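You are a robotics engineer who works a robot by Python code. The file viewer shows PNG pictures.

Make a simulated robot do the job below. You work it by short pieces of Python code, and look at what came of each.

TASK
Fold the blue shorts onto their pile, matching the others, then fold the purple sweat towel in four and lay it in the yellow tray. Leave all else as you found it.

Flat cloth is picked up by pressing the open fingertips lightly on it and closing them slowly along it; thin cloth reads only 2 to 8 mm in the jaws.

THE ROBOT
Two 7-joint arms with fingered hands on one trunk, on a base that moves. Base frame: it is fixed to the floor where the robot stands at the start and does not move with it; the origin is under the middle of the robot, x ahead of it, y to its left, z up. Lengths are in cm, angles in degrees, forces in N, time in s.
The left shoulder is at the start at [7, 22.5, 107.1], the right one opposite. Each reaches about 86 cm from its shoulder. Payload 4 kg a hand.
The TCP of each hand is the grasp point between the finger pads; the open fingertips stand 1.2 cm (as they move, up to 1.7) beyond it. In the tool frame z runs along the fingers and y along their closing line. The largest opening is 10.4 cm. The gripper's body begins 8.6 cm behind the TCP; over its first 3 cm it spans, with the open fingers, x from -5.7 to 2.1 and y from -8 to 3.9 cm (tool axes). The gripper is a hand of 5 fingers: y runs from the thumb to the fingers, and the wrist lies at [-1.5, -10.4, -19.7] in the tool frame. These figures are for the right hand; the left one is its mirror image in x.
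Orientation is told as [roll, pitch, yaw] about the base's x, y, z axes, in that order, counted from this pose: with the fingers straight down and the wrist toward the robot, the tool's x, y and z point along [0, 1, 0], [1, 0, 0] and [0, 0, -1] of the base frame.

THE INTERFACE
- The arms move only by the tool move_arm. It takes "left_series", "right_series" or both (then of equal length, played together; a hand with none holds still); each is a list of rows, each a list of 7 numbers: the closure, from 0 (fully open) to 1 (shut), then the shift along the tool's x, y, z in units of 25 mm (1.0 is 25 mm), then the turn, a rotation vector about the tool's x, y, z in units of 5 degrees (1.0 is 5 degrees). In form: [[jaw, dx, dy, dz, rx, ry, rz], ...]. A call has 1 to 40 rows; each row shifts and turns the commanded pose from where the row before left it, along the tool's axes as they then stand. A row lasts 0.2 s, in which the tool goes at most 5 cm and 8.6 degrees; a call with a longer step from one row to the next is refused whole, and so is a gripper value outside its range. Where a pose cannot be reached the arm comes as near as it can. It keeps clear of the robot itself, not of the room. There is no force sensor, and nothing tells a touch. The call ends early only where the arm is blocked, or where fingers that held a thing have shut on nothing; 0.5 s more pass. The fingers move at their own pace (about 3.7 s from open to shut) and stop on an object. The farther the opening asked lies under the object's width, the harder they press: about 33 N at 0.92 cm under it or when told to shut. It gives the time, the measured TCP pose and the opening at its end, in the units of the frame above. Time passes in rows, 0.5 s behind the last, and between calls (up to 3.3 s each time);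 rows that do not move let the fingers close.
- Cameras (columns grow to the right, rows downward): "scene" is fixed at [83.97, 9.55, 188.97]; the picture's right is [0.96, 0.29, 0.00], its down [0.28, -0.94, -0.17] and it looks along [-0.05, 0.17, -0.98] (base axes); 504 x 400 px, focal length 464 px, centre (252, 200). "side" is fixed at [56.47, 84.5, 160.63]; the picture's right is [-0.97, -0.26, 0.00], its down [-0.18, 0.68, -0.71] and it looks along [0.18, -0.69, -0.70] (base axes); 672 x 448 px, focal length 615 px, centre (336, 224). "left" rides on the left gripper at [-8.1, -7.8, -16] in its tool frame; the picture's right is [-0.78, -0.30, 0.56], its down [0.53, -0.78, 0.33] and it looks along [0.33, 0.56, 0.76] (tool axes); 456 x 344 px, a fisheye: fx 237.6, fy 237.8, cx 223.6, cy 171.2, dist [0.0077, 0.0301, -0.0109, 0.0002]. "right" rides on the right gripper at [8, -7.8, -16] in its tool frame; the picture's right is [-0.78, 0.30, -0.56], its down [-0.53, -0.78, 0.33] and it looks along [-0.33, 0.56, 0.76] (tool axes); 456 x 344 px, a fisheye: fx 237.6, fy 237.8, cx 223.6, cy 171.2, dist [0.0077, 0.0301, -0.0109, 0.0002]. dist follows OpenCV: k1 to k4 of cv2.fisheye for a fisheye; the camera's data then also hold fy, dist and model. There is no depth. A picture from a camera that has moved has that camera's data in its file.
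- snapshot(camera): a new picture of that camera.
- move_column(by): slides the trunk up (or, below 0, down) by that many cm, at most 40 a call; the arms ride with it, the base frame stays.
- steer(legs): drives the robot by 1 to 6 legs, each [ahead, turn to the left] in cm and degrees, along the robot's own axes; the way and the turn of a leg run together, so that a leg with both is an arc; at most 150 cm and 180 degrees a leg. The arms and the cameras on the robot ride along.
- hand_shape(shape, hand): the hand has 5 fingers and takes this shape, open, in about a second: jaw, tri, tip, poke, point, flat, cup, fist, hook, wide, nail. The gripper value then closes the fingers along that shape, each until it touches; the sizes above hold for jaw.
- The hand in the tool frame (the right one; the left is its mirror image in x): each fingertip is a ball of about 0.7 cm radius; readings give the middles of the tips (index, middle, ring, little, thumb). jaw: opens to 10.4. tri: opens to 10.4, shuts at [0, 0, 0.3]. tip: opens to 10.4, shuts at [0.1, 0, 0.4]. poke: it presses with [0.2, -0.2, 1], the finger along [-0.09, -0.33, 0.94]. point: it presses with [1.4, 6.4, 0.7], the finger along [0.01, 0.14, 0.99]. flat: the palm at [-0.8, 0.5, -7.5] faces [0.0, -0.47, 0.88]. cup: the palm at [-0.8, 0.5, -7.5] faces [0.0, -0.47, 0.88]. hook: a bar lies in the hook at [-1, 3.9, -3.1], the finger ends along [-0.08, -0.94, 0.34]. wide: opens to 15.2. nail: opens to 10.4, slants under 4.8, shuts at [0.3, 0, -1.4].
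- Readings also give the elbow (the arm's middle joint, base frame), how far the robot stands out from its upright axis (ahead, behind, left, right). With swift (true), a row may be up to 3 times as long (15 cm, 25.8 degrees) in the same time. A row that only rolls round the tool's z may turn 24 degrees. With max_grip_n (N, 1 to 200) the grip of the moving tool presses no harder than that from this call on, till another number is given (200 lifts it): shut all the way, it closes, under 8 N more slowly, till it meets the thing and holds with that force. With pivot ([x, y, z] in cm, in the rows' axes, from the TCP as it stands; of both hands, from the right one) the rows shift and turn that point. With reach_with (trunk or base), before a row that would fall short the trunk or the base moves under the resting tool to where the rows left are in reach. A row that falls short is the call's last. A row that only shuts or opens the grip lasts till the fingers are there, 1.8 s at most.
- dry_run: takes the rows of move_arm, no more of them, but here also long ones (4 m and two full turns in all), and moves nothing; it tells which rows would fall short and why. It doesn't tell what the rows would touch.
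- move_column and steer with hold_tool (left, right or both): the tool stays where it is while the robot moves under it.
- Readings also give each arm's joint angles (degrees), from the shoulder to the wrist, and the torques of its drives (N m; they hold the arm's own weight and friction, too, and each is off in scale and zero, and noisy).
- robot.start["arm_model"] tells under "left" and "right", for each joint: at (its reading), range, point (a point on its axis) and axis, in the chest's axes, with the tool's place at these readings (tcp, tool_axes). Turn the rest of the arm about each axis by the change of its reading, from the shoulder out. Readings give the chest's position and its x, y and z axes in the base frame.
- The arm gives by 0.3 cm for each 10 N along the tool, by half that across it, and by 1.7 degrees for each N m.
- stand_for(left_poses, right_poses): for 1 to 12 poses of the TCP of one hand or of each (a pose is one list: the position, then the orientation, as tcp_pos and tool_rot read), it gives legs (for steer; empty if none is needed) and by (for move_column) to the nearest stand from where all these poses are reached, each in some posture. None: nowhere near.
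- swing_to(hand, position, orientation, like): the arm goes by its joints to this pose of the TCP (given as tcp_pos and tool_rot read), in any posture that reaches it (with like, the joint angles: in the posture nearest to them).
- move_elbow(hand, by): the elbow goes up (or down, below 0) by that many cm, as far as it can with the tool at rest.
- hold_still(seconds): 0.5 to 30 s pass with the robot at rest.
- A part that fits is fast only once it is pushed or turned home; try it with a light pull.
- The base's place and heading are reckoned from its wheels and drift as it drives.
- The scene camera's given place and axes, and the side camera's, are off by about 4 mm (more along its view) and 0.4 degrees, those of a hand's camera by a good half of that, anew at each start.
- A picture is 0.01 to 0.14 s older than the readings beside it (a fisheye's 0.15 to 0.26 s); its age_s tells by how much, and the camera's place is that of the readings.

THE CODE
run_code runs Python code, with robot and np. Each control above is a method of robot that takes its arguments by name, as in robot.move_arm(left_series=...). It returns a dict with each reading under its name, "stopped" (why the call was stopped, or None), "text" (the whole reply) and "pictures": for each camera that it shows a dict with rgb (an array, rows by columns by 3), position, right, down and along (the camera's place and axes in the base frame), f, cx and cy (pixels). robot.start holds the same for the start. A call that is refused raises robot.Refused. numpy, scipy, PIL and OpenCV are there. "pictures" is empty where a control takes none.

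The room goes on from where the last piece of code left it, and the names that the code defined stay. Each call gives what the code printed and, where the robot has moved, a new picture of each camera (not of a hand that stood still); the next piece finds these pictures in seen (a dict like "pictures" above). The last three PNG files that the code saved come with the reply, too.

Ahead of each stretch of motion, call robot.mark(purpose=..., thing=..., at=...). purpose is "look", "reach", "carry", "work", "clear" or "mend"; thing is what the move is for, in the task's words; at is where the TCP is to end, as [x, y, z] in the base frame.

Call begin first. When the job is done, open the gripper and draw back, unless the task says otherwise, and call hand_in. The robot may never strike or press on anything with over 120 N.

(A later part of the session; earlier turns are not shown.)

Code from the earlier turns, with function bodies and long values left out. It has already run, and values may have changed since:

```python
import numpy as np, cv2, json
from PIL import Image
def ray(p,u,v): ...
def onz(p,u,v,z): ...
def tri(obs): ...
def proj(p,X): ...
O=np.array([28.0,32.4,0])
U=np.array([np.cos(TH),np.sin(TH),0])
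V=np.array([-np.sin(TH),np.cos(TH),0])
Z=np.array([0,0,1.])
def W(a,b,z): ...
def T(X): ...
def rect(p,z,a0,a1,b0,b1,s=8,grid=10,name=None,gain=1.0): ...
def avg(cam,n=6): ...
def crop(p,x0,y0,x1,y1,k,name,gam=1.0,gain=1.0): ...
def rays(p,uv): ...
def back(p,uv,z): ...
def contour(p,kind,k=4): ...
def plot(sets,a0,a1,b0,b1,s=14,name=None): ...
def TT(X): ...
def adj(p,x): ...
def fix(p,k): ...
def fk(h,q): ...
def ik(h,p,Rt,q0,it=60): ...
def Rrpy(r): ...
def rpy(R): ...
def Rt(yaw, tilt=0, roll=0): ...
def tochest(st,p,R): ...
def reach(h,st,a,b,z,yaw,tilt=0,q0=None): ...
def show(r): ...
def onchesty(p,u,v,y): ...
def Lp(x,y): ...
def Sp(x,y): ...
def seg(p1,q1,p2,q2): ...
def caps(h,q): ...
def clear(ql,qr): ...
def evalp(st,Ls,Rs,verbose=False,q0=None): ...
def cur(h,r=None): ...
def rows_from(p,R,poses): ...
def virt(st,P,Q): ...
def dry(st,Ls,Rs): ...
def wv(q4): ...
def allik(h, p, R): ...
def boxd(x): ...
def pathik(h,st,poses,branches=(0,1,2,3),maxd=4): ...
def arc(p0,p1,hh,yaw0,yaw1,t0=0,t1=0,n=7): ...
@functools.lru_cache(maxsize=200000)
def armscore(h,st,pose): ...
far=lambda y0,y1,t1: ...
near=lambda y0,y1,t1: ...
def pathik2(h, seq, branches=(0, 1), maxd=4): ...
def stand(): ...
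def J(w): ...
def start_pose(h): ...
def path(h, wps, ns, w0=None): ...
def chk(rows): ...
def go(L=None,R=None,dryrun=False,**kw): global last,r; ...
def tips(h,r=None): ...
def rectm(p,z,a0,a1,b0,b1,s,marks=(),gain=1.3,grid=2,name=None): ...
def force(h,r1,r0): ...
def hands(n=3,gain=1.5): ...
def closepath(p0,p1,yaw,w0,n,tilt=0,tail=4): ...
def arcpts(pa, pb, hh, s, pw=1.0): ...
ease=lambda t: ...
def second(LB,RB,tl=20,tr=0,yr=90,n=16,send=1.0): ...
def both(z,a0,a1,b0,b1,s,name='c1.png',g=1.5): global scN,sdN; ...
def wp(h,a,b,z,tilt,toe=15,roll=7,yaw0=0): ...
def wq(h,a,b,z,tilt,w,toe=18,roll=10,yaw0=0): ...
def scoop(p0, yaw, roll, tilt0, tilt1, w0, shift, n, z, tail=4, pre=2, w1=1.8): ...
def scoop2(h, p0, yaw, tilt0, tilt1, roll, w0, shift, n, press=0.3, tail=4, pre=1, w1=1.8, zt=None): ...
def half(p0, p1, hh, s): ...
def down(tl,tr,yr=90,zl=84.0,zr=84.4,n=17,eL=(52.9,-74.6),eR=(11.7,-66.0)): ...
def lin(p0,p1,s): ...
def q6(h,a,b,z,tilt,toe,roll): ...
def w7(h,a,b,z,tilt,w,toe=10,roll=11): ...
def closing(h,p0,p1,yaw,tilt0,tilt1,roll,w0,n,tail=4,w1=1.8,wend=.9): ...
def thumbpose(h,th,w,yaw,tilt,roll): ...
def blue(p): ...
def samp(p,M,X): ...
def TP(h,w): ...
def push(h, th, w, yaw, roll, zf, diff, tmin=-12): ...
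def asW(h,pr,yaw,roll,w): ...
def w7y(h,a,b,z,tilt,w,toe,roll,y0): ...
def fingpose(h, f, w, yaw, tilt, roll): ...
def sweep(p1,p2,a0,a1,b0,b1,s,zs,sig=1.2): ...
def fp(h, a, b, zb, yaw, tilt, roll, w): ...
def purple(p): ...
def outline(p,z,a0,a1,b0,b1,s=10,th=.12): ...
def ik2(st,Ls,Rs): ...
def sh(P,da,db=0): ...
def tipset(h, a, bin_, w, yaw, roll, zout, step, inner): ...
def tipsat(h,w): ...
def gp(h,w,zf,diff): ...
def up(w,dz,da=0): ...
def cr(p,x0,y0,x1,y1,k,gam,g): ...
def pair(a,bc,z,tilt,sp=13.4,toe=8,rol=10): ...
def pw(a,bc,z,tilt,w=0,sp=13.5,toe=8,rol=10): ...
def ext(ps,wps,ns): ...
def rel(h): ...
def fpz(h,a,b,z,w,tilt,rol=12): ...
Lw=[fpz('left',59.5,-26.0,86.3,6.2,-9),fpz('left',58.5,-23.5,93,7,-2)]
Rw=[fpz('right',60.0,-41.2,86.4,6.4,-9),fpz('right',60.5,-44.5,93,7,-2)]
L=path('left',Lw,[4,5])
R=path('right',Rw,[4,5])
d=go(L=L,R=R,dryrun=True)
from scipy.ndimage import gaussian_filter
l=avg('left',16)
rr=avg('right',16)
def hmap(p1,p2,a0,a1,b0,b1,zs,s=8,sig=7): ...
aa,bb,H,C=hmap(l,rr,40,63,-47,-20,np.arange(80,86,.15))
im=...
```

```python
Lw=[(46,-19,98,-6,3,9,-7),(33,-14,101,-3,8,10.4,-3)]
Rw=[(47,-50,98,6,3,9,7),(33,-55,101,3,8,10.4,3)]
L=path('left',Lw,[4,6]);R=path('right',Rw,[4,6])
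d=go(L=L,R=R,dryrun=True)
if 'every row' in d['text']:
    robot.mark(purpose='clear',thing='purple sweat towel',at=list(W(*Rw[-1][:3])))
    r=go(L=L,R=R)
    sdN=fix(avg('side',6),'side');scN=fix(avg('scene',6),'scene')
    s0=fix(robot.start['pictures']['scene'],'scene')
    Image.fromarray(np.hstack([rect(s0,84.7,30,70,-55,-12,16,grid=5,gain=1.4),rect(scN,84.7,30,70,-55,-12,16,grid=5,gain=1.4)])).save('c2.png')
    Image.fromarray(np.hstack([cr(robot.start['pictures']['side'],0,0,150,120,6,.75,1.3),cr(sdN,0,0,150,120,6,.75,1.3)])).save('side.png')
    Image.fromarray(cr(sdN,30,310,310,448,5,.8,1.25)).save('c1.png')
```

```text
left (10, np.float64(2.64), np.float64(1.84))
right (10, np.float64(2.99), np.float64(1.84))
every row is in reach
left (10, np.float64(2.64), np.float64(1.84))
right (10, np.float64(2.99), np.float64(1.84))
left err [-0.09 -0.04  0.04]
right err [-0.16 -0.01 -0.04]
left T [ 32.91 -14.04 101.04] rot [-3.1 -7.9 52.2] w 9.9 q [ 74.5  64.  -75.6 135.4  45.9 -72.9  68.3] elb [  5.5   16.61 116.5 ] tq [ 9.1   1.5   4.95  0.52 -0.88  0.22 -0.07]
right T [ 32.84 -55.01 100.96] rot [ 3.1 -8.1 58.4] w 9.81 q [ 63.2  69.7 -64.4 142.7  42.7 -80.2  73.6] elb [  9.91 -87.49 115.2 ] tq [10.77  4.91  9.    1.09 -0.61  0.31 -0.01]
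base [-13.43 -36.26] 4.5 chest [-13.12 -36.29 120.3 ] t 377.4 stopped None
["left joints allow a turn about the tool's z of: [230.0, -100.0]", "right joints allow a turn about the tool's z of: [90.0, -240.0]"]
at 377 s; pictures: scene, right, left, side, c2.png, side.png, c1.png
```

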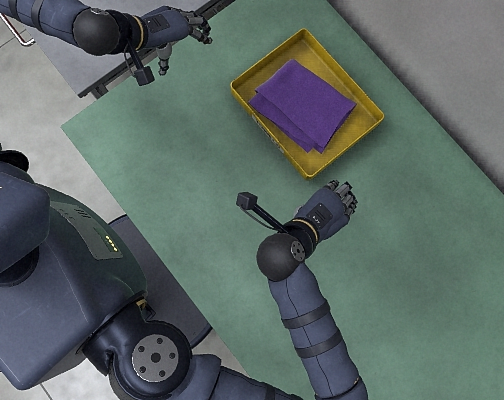

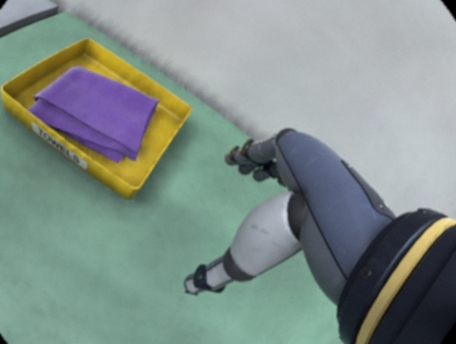

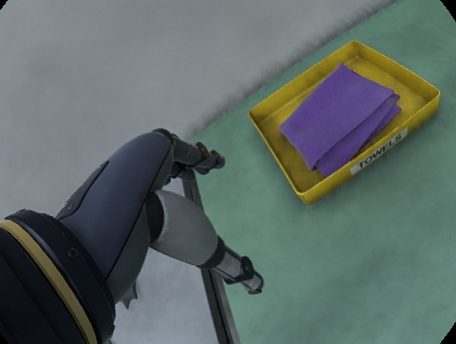

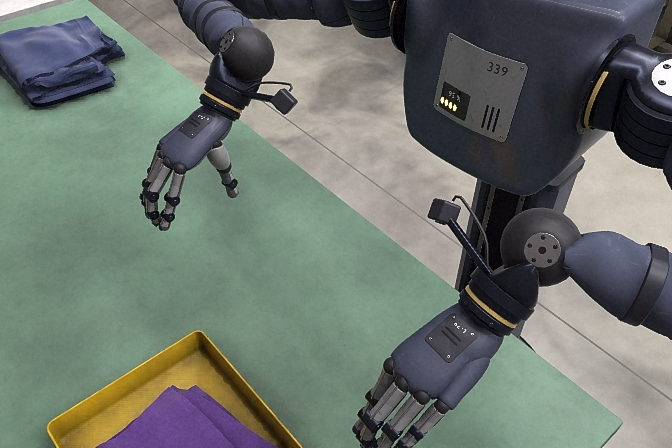

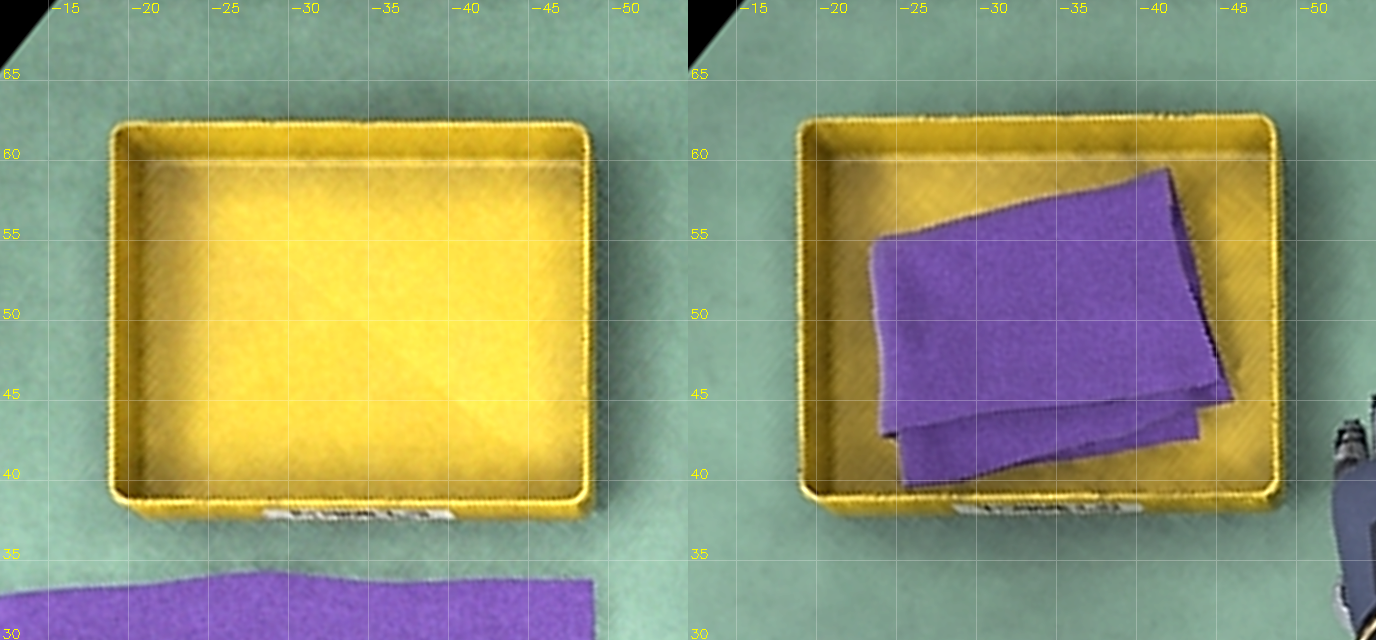

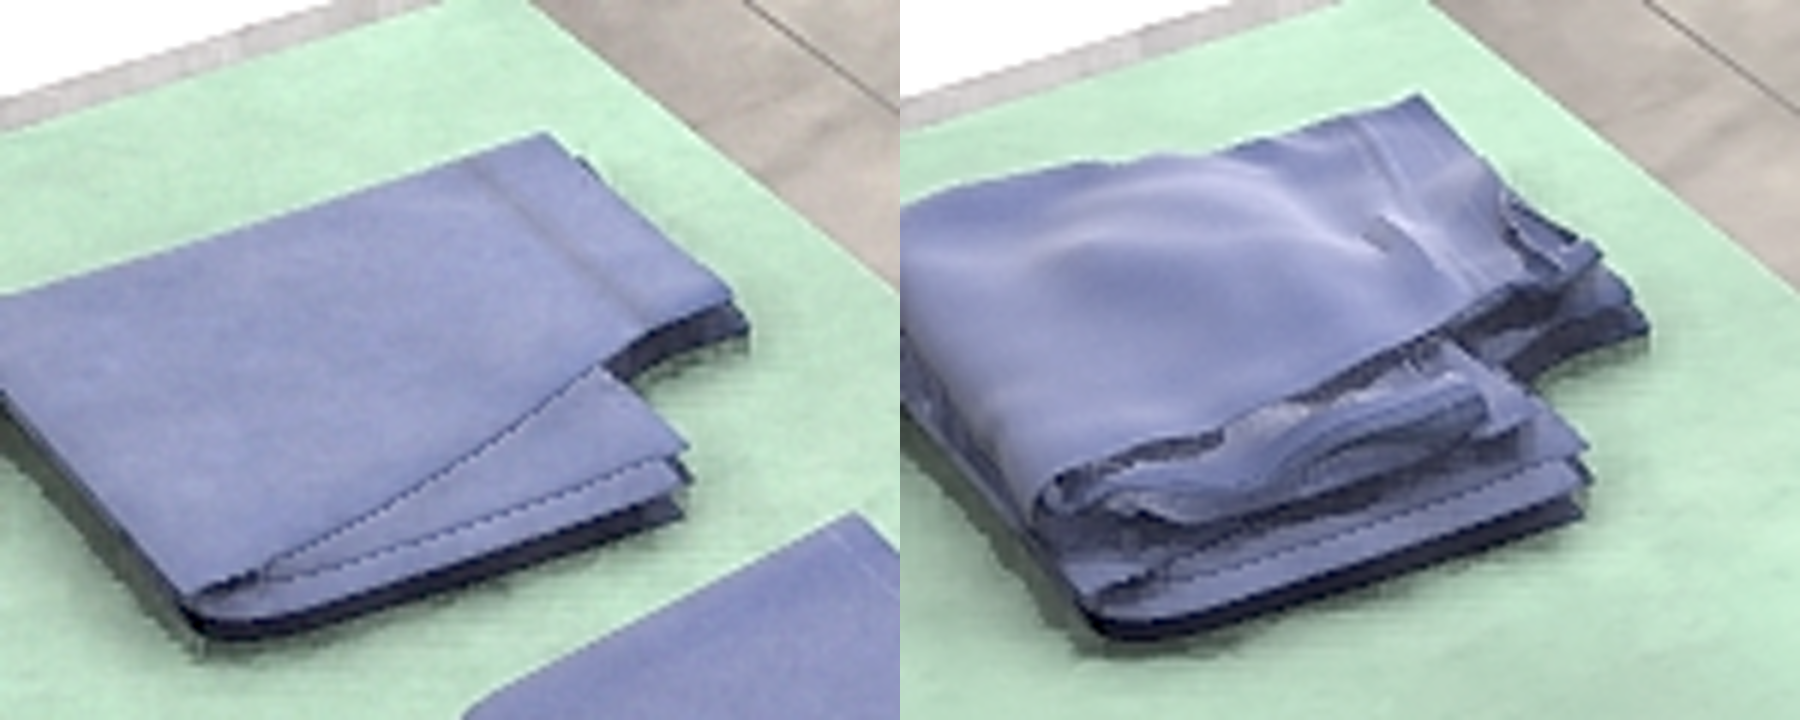

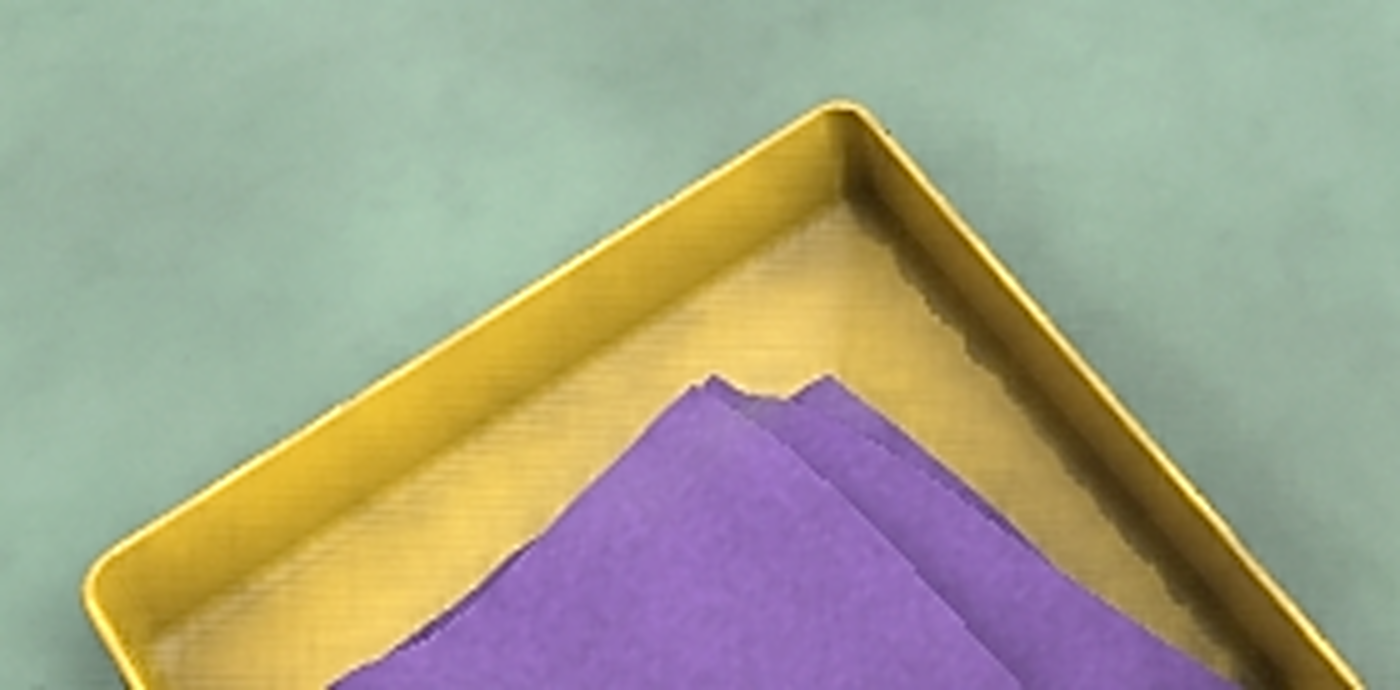

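```python
l=avg('left',16);rr=avg('right',16)
Image.fromarray(np.hstack([cr(l,270,50,415,190,6,.75,1.6),cr(rr,20,50,175,190,6,.75,1.25)])).save('hands.png')
Image.fromarray(cr(scN,295,85,370,165,11,.65,1.7)).save('c1.png')
print(outline(scN,82,38,64,-50,-17)[:2],outline(s0,80.4,0,38,-55,0)[:2])
```

```text
({'nearL': array([ 40.4, -24.8]), 'farL': array([ 56., -23.]), 'farR': array([ 60.4, -41.4]), 'nearR': array([ 43.4, -43.4])}, np.float64(342.3)) ({'nearL': array([ 3.6, -6.8]), 'farL': array([33. , -6.8]), 'farR': array([ 34.6, -48.4]), 'nearR': array([  5.2, -48.4])}, np.float64(1244.54))
at 377 s; pictures: hands.png, c1.png
```

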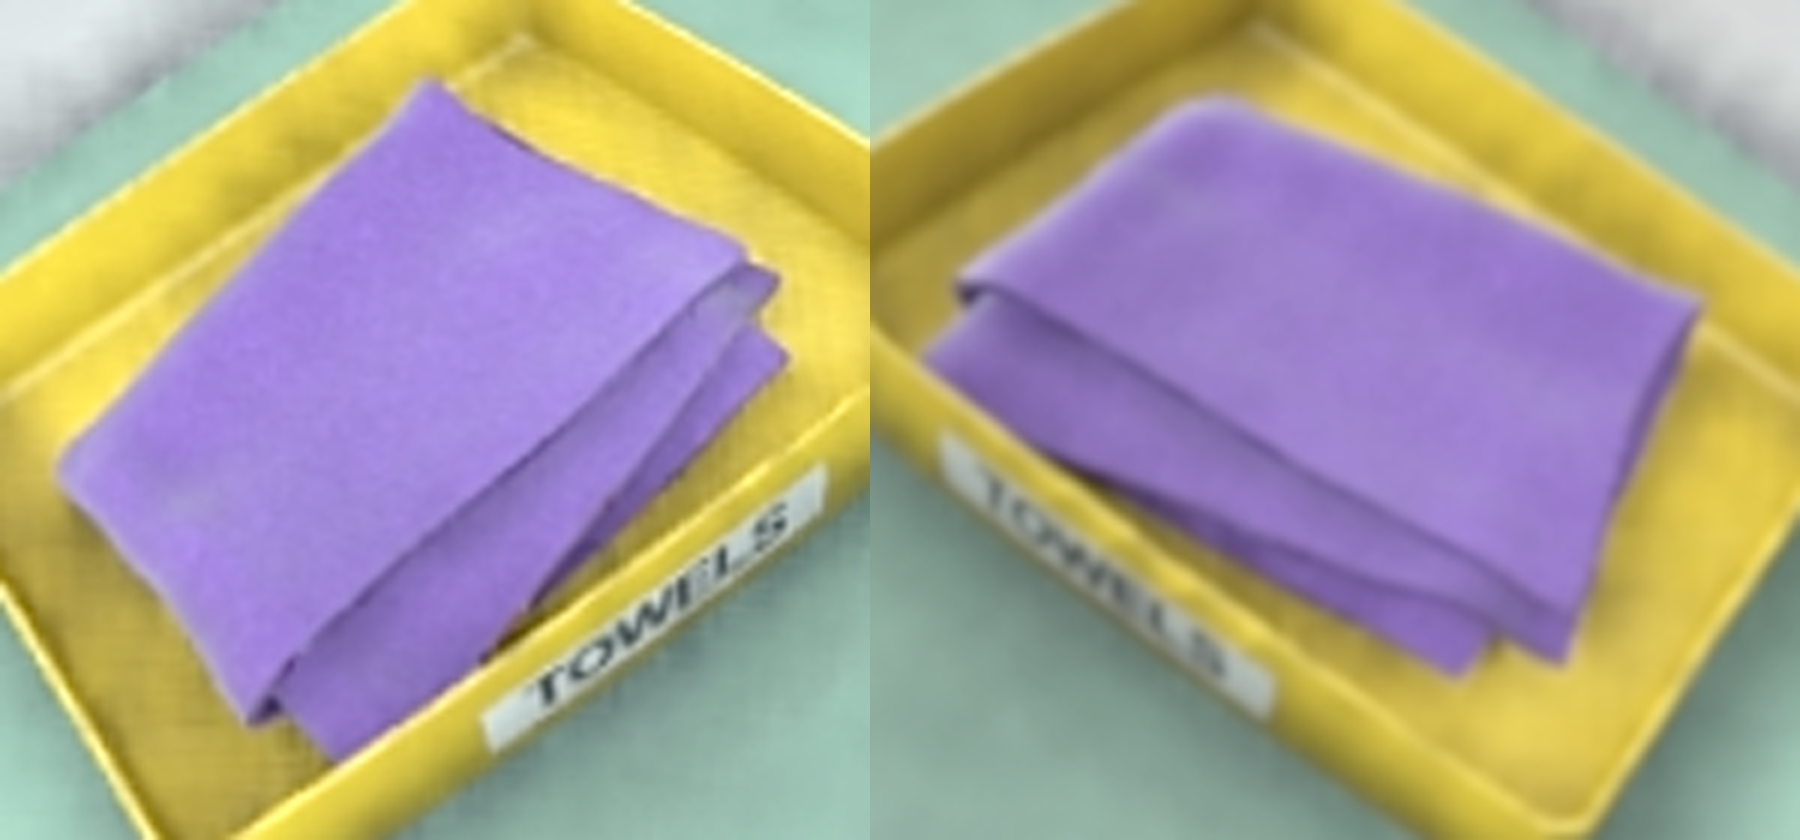

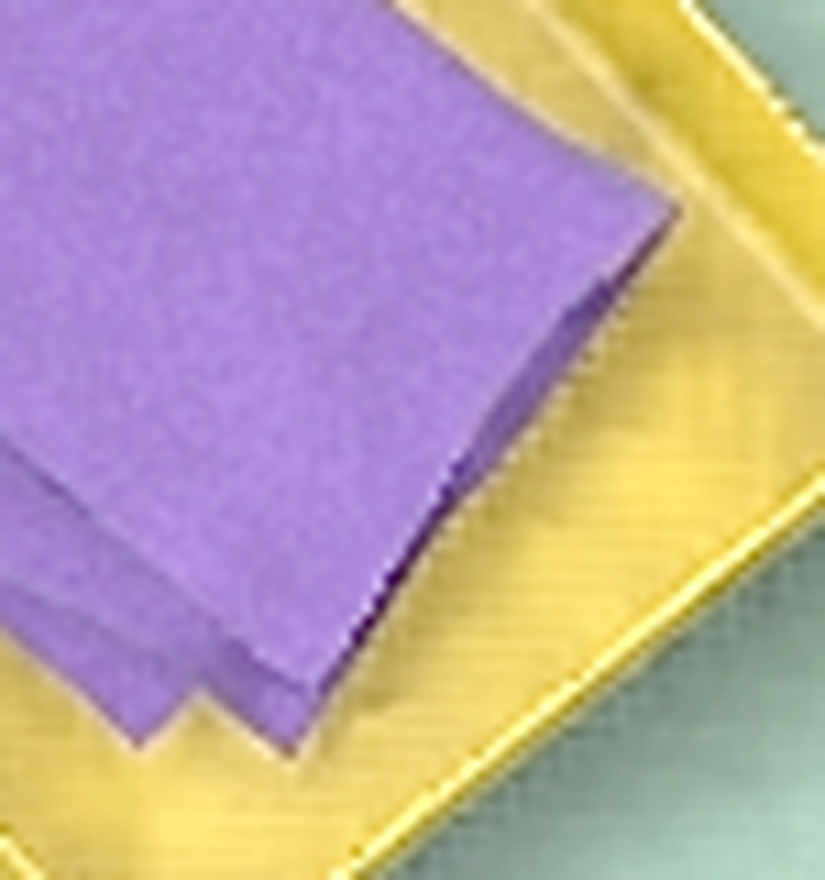

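Request:
hand_in()

```text
Handed in.
```

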